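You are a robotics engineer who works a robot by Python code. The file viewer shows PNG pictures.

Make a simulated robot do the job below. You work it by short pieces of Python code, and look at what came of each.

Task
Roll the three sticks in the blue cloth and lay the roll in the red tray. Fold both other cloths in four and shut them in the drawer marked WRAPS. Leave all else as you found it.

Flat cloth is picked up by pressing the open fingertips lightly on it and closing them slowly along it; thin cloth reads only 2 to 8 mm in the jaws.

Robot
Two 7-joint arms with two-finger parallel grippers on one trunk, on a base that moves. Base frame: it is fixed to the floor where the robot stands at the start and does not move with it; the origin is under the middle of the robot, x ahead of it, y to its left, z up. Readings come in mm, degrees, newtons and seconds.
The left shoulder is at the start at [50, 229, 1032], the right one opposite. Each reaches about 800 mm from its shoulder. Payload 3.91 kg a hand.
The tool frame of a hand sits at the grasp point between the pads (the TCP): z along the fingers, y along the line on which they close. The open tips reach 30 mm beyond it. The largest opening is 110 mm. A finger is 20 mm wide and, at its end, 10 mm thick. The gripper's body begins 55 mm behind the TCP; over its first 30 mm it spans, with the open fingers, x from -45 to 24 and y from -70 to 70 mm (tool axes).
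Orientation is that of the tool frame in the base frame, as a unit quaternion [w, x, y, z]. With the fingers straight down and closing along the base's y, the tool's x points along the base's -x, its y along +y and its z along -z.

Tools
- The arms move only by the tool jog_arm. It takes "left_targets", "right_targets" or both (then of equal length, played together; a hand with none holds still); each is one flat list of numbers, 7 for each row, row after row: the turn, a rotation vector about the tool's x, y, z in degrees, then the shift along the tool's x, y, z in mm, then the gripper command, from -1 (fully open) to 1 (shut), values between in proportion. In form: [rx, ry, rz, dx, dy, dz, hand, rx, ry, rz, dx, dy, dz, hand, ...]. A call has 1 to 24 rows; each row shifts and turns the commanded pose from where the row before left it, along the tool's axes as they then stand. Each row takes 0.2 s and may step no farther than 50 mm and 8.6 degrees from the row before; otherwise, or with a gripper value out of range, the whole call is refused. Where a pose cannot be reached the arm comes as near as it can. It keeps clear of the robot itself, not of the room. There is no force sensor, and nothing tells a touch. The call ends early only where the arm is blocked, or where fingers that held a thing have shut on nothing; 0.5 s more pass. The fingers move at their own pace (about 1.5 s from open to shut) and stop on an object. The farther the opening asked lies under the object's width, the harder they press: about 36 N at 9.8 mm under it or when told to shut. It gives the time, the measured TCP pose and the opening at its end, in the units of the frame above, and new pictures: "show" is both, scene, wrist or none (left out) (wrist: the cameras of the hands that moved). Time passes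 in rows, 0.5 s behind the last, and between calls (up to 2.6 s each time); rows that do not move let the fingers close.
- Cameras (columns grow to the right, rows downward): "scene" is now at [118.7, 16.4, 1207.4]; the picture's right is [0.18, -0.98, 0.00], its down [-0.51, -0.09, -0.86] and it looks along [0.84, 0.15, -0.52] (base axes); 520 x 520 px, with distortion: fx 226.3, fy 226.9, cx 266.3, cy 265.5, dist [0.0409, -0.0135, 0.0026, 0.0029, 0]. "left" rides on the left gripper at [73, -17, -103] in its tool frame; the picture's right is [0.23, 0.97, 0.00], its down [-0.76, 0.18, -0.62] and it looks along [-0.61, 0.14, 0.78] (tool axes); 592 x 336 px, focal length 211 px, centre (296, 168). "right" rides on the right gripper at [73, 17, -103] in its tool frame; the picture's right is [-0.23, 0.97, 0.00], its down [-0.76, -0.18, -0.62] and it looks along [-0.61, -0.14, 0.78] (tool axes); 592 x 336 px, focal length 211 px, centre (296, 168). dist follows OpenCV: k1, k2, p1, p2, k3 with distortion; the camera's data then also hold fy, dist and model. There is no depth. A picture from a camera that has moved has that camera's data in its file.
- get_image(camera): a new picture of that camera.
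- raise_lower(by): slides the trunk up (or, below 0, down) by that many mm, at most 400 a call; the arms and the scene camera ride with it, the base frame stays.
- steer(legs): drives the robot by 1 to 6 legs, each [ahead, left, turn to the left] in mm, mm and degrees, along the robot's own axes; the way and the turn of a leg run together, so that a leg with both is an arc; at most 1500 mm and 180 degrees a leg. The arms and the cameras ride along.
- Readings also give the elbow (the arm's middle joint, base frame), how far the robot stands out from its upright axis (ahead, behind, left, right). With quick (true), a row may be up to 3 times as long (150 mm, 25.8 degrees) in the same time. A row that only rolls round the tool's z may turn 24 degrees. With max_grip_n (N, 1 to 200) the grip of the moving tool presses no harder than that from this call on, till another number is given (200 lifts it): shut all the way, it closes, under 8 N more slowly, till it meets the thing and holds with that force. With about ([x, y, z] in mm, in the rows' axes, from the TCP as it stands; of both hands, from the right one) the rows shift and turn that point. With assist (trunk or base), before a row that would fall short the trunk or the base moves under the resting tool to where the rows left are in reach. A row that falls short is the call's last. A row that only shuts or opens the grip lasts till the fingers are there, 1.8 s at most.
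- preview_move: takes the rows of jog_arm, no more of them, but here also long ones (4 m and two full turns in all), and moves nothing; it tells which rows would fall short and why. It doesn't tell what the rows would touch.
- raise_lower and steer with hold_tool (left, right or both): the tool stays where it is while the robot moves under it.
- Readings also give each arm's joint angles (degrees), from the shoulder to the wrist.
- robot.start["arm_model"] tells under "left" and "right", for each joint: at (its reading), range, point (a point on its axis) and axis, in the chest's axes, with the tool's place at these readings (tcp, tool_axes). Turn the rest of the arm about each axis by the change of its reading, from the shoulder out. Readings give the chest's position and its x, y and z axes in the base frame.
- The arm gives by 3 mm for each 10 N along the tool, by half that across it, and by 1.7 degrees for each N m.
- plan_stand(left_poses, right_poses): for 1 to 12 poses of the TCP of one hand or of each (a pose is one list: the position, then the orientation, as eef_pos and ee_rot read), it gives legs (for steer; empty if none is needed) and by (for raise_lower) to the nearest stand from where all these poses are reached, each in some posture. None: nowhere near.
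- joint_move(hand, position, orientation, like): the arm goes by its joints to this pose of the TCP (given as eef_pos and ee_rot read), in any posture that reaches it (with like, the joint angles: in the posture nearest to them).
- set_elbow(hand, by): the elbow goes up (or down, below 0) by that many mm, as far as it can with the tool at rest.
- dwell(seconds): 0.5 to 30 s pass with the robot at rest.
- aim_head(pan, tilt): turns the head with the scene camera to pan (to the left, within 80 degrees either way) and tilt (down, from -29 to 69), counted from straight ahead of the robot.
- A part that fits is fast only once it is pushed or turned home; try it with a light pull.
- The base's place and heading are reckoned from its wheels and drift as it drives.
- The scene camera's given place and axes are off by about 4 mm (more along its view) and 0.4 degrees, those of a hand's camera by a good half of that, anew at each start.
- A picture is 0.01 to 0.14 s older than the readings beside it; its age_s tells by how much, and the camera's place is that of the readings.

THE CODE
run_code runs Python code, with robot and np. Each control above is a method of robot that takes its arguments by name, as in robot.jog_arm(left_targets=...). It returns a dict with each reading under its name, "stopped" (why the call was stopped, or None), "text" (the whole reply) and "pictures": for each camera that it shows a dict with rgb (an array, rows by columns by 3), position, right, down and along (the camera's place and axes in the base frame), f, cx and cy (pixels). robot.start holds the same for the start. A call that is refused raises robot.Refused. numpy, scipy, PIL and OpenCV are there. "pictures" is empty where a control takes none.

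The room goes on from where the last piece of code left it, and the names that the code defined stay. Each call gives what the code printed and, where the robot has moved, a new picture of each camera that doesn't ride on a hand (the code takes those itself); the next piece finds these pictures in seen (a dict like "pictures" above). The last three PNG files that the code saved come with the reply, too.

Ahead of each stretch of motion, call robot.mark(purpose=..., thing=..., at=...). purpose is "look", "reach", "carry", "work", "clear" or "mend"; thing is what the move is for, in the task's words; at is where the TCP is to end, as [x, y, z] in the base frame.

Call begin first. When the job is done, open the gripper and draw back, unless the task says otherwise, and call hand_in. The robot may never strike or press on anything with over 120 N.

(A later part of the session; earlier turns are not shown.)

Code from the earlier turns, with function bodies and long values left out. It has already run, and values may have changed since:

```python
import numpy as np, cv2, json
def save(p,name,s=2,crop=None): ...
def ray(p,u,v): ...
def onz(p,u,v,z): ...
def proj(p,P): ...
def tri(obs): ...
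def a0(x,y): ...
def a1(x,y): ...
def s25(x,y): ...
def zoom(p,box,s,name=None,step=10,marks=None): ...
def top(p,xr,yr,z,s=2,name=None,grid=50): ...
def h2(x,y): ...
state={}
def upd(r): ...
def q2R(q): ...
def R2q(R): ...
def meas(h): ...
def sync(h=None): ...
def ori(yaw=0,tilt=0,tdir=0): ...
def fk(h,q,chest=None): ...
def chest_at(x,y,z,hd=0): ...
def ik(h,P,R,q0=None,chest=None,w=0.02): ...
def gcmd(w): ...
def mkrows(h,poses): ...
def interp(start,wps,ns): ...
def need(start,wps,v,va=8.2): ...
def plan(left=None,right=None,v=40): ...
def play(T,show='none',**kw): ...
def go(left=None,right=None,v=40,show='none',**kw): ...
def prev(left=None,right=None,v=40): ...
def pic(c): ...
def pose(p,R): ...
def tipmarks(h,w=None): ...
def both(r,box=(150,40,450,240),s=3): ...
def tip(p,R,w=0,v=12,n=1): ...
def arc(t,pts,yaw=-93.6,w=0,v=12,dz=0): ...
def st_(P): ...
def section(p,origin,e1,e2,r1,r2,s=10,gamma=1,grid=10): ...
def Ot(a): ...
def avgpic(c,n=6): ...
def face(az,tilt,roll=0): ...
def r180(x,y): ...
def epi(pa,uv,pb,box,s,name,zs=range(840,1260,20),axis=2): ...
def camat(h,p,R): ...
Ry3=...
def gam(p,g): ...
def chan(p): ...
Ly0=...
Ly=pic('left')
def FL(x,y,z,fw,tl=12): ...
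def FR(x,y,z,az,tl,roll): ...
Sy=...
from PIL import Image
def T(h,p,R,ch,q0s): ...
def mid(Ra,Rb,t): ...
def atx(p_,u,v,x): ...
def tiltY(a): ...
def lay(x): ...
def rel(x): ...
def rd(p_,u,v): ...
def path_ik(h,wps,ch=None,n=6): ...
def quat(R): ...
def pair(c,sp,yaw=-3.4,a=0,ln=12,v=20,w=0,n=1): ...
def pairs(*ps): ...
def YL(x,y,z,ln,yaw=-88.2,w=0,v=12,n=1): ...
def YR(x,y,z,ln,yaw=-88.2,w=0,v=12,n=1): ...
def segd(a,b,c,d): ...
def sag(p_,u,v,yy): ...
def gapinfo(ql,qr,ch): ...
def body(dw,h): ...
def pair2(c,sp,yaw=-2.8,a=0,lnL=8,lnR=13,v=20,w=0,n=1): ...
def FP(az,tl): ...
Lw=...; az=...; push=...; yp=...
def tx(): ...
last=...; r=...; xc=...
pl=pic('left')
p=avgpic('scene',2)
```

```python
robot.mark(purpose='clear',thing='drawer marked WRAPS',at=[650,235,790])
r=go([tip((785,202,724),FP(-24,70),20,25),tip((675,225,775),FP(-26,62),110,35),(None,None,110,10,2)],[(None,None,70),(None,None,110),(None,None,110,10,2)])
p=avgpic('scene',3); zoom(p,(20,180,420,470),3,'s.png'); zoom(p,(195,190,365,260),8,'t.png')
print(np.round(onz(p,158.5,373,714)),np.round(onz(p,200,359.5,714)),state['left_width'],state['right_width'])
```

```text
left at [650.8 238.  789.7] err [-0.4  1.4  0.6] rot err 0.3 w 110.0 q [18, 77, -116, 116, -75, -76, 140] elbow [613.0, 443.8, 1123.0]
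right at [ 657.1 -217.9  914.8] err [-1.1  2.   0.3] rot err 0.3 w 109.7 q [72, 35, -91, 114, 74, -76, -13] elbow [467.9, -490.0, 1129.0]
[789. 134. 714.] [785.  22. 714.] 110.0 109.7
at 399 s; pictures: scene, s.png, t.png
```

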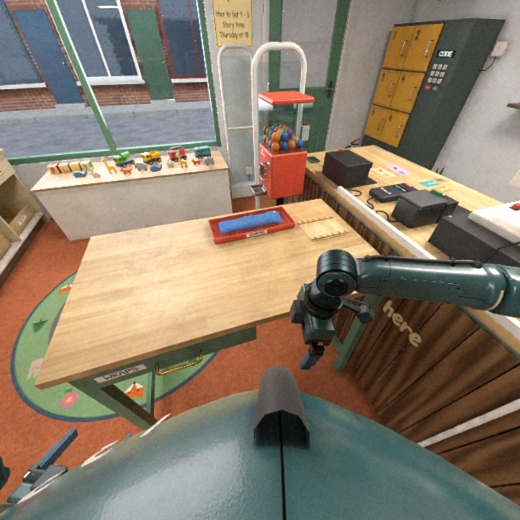

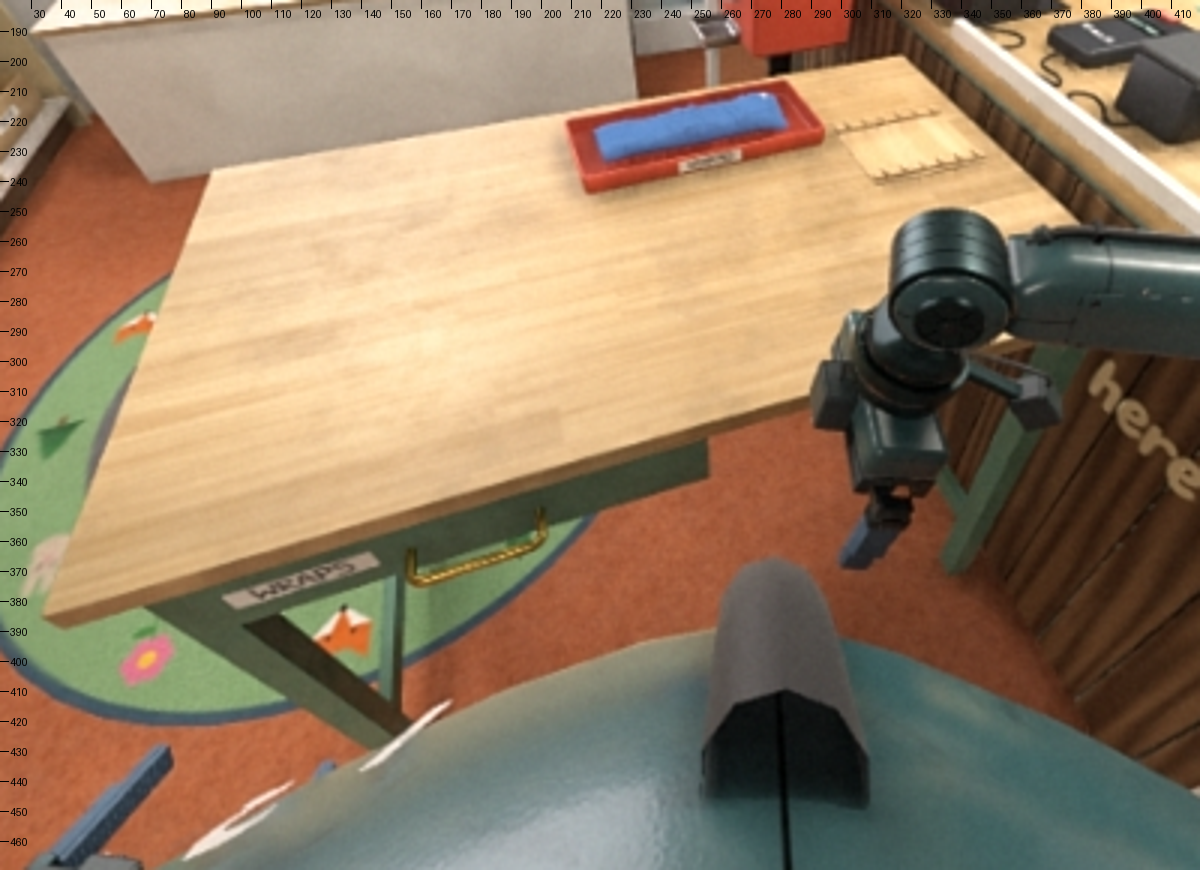

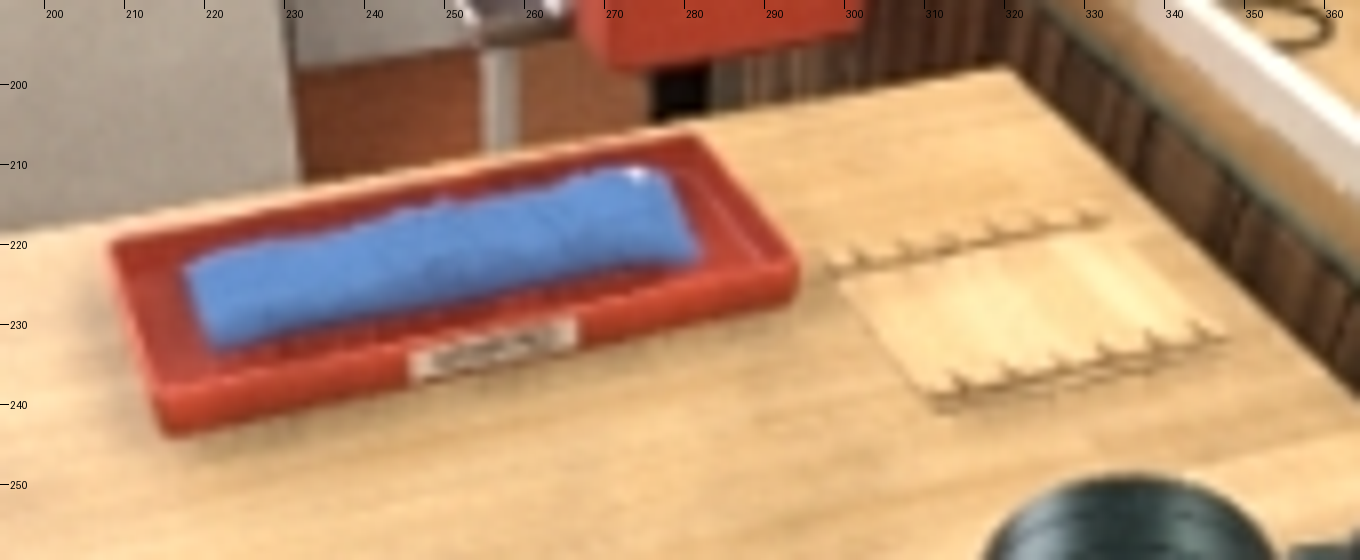

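```python
p=avgpic('scene',8); zoom(p,(250,198,300,232),24,'t.png',5)
W=onz(p,274,211,822); print(W,[np.round(onz(p,u,v,812)) for u,v in ((218,222),(222,233),(277,211),(282,222))])
ims=[]
for k,v in list(globals().items()):
    if isinstance(v,dict) and 'rgb' in v and 'position' in v and not k.startswith('_'):
        uv=proj(v,W[None])[0]; d=np.linalg.norm(W-v['position']); H,Wd=v['rgb'].shape[:2]
        if 10<uv[0]<Wd-10 and 10<uv[1]<H-10 and (W-v['position'])@v['along']>0: print(k,np.round(uv),round(d),np.round(v['position']))
```

```text
[1299.  -420.2  822. ] [array([1318., -161.,  812.]), array([1231., -159.,  812.]), array([1309., -440.,  812.]), array([1216., -424.,  812.])]
p [274. 211.] 1076 [ 447.  -54. 1367.]
L [ 78. 248.] 1061 [ 494.  152. 1210.]
S0 [398. 218.] 1316 [ 119.   16. 1207.]
S1 [388. 251.] 1379 [ 119.   16. 1386.]
S2 [299. 172.] 1247 [ 235.  -58. 1361.]
S3 [ 99. 197.] 1262 [ 202. -108. 1361.]
S4 [293. 215.] 933 [ 628.  -58. 1361.]
R4 [243. 234.] 632 [ 840. -158. 1169.]
S5 [293. 215.] 932 [ 628.  -58. 1359.]
S6 [272. 224.] 877 [ 656. -160. 1359.]
R8 [549. 236.] 403 [1073. -120.  968.]
R9 [570. 256.] 395 [1074. -120.  944.]
R10 [572. 257.] 394 [1073. -121.  942.]
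R11 [538. 225.] 409 [1073. -120.  984.]
R13 [574. 228.] 426 [1041. -117.  974.]
R14 [564. 219.] 430 [1041. -118.  987.]
Sp [272. 224.] 877 [ 656. -160. 1359.]
La [380. 188.] 641 [1011.  150.  878.]
Sy1 [272. 225.] 878 [ 656. -160. 1360.]
Sy [353. 254.] 884 [ 665. -130. 1365.]
Ly [368. 153.] 733 [ 982.   89. 1244.]
Ry3 [498. 119.] 558 [ 843. -150.  997.]
Ly0 [374.  43.] 730 [ 950.  191. 1016.]
pl [182. 108.] 919 [676. 245. 702.]
p0 [398. 218.] 1316 [ 119.   16. 1207.]
at 399 s; pictures: t.png
```

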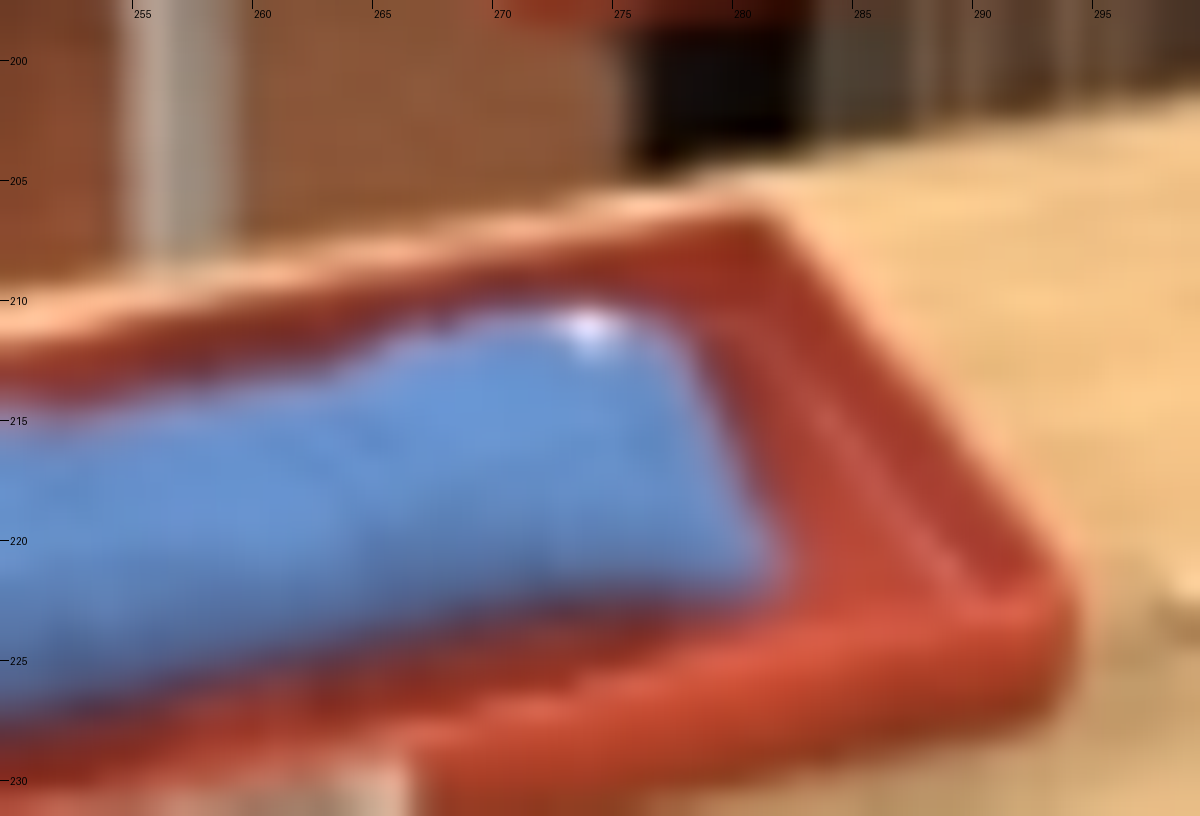

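```python
ims=[]
for v in (Sy,Ly,Ry3,Ly0):
    u0,v0=np.round(proj(v,W[None])[0]).astype(int); ims.append(zoom(v,(int(u0-30),int(v0-25),int(u0+30),int(v0+25)),8,None,20,marks=W[None]))
o=Image.new('RGB',(960,800))
for i,im in enumerate(ims): o.paste(im,((i%2)*480,(i//2)*400))
o.save('t.png')
pr_=avgpic('right',3); print(proj(pr_,W[None]),(W-pr_['position'])@pr_['along']); zoom(pr_,(0,0,592,336),2,'w.png',50,marks=W[None])
```

```text
[[-154.8  210.1]] 305.8478111030274
at 399 s; pictures: t.png, w.png
```

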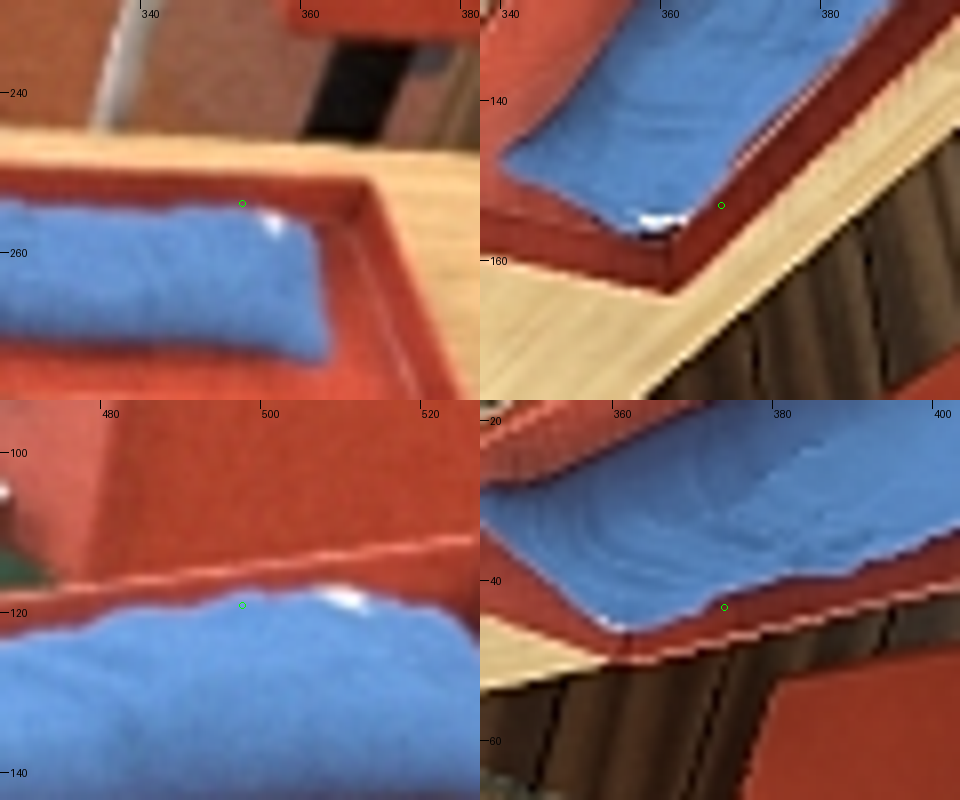

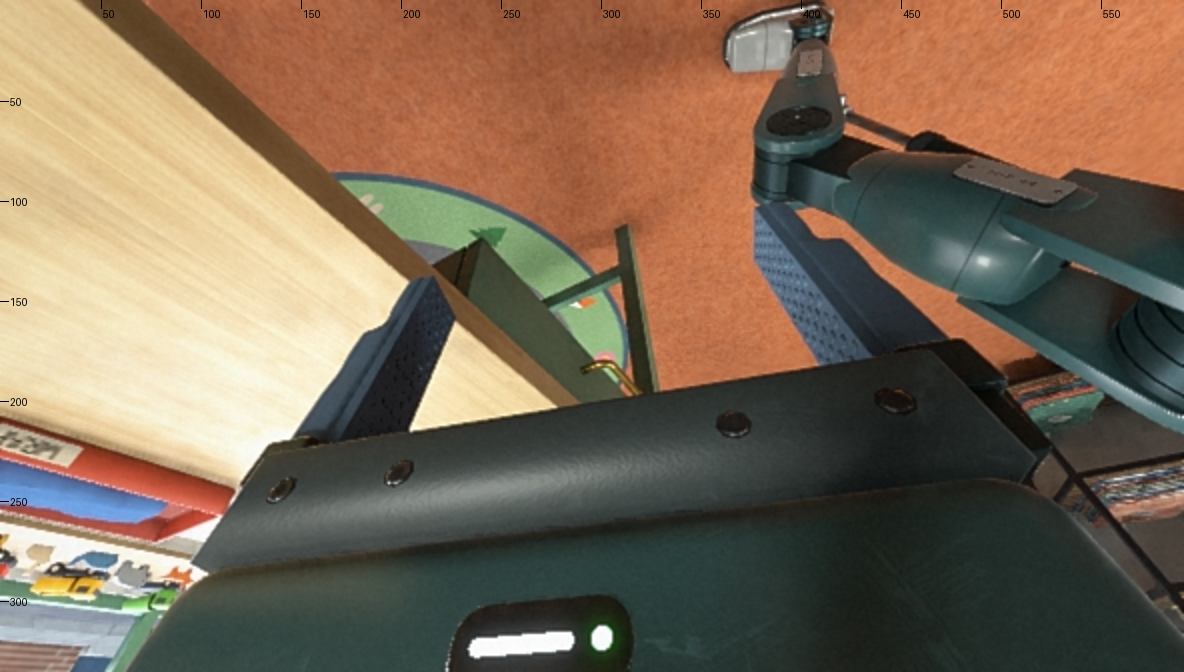

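Request:
hand_in()

```text
Handed in.
```

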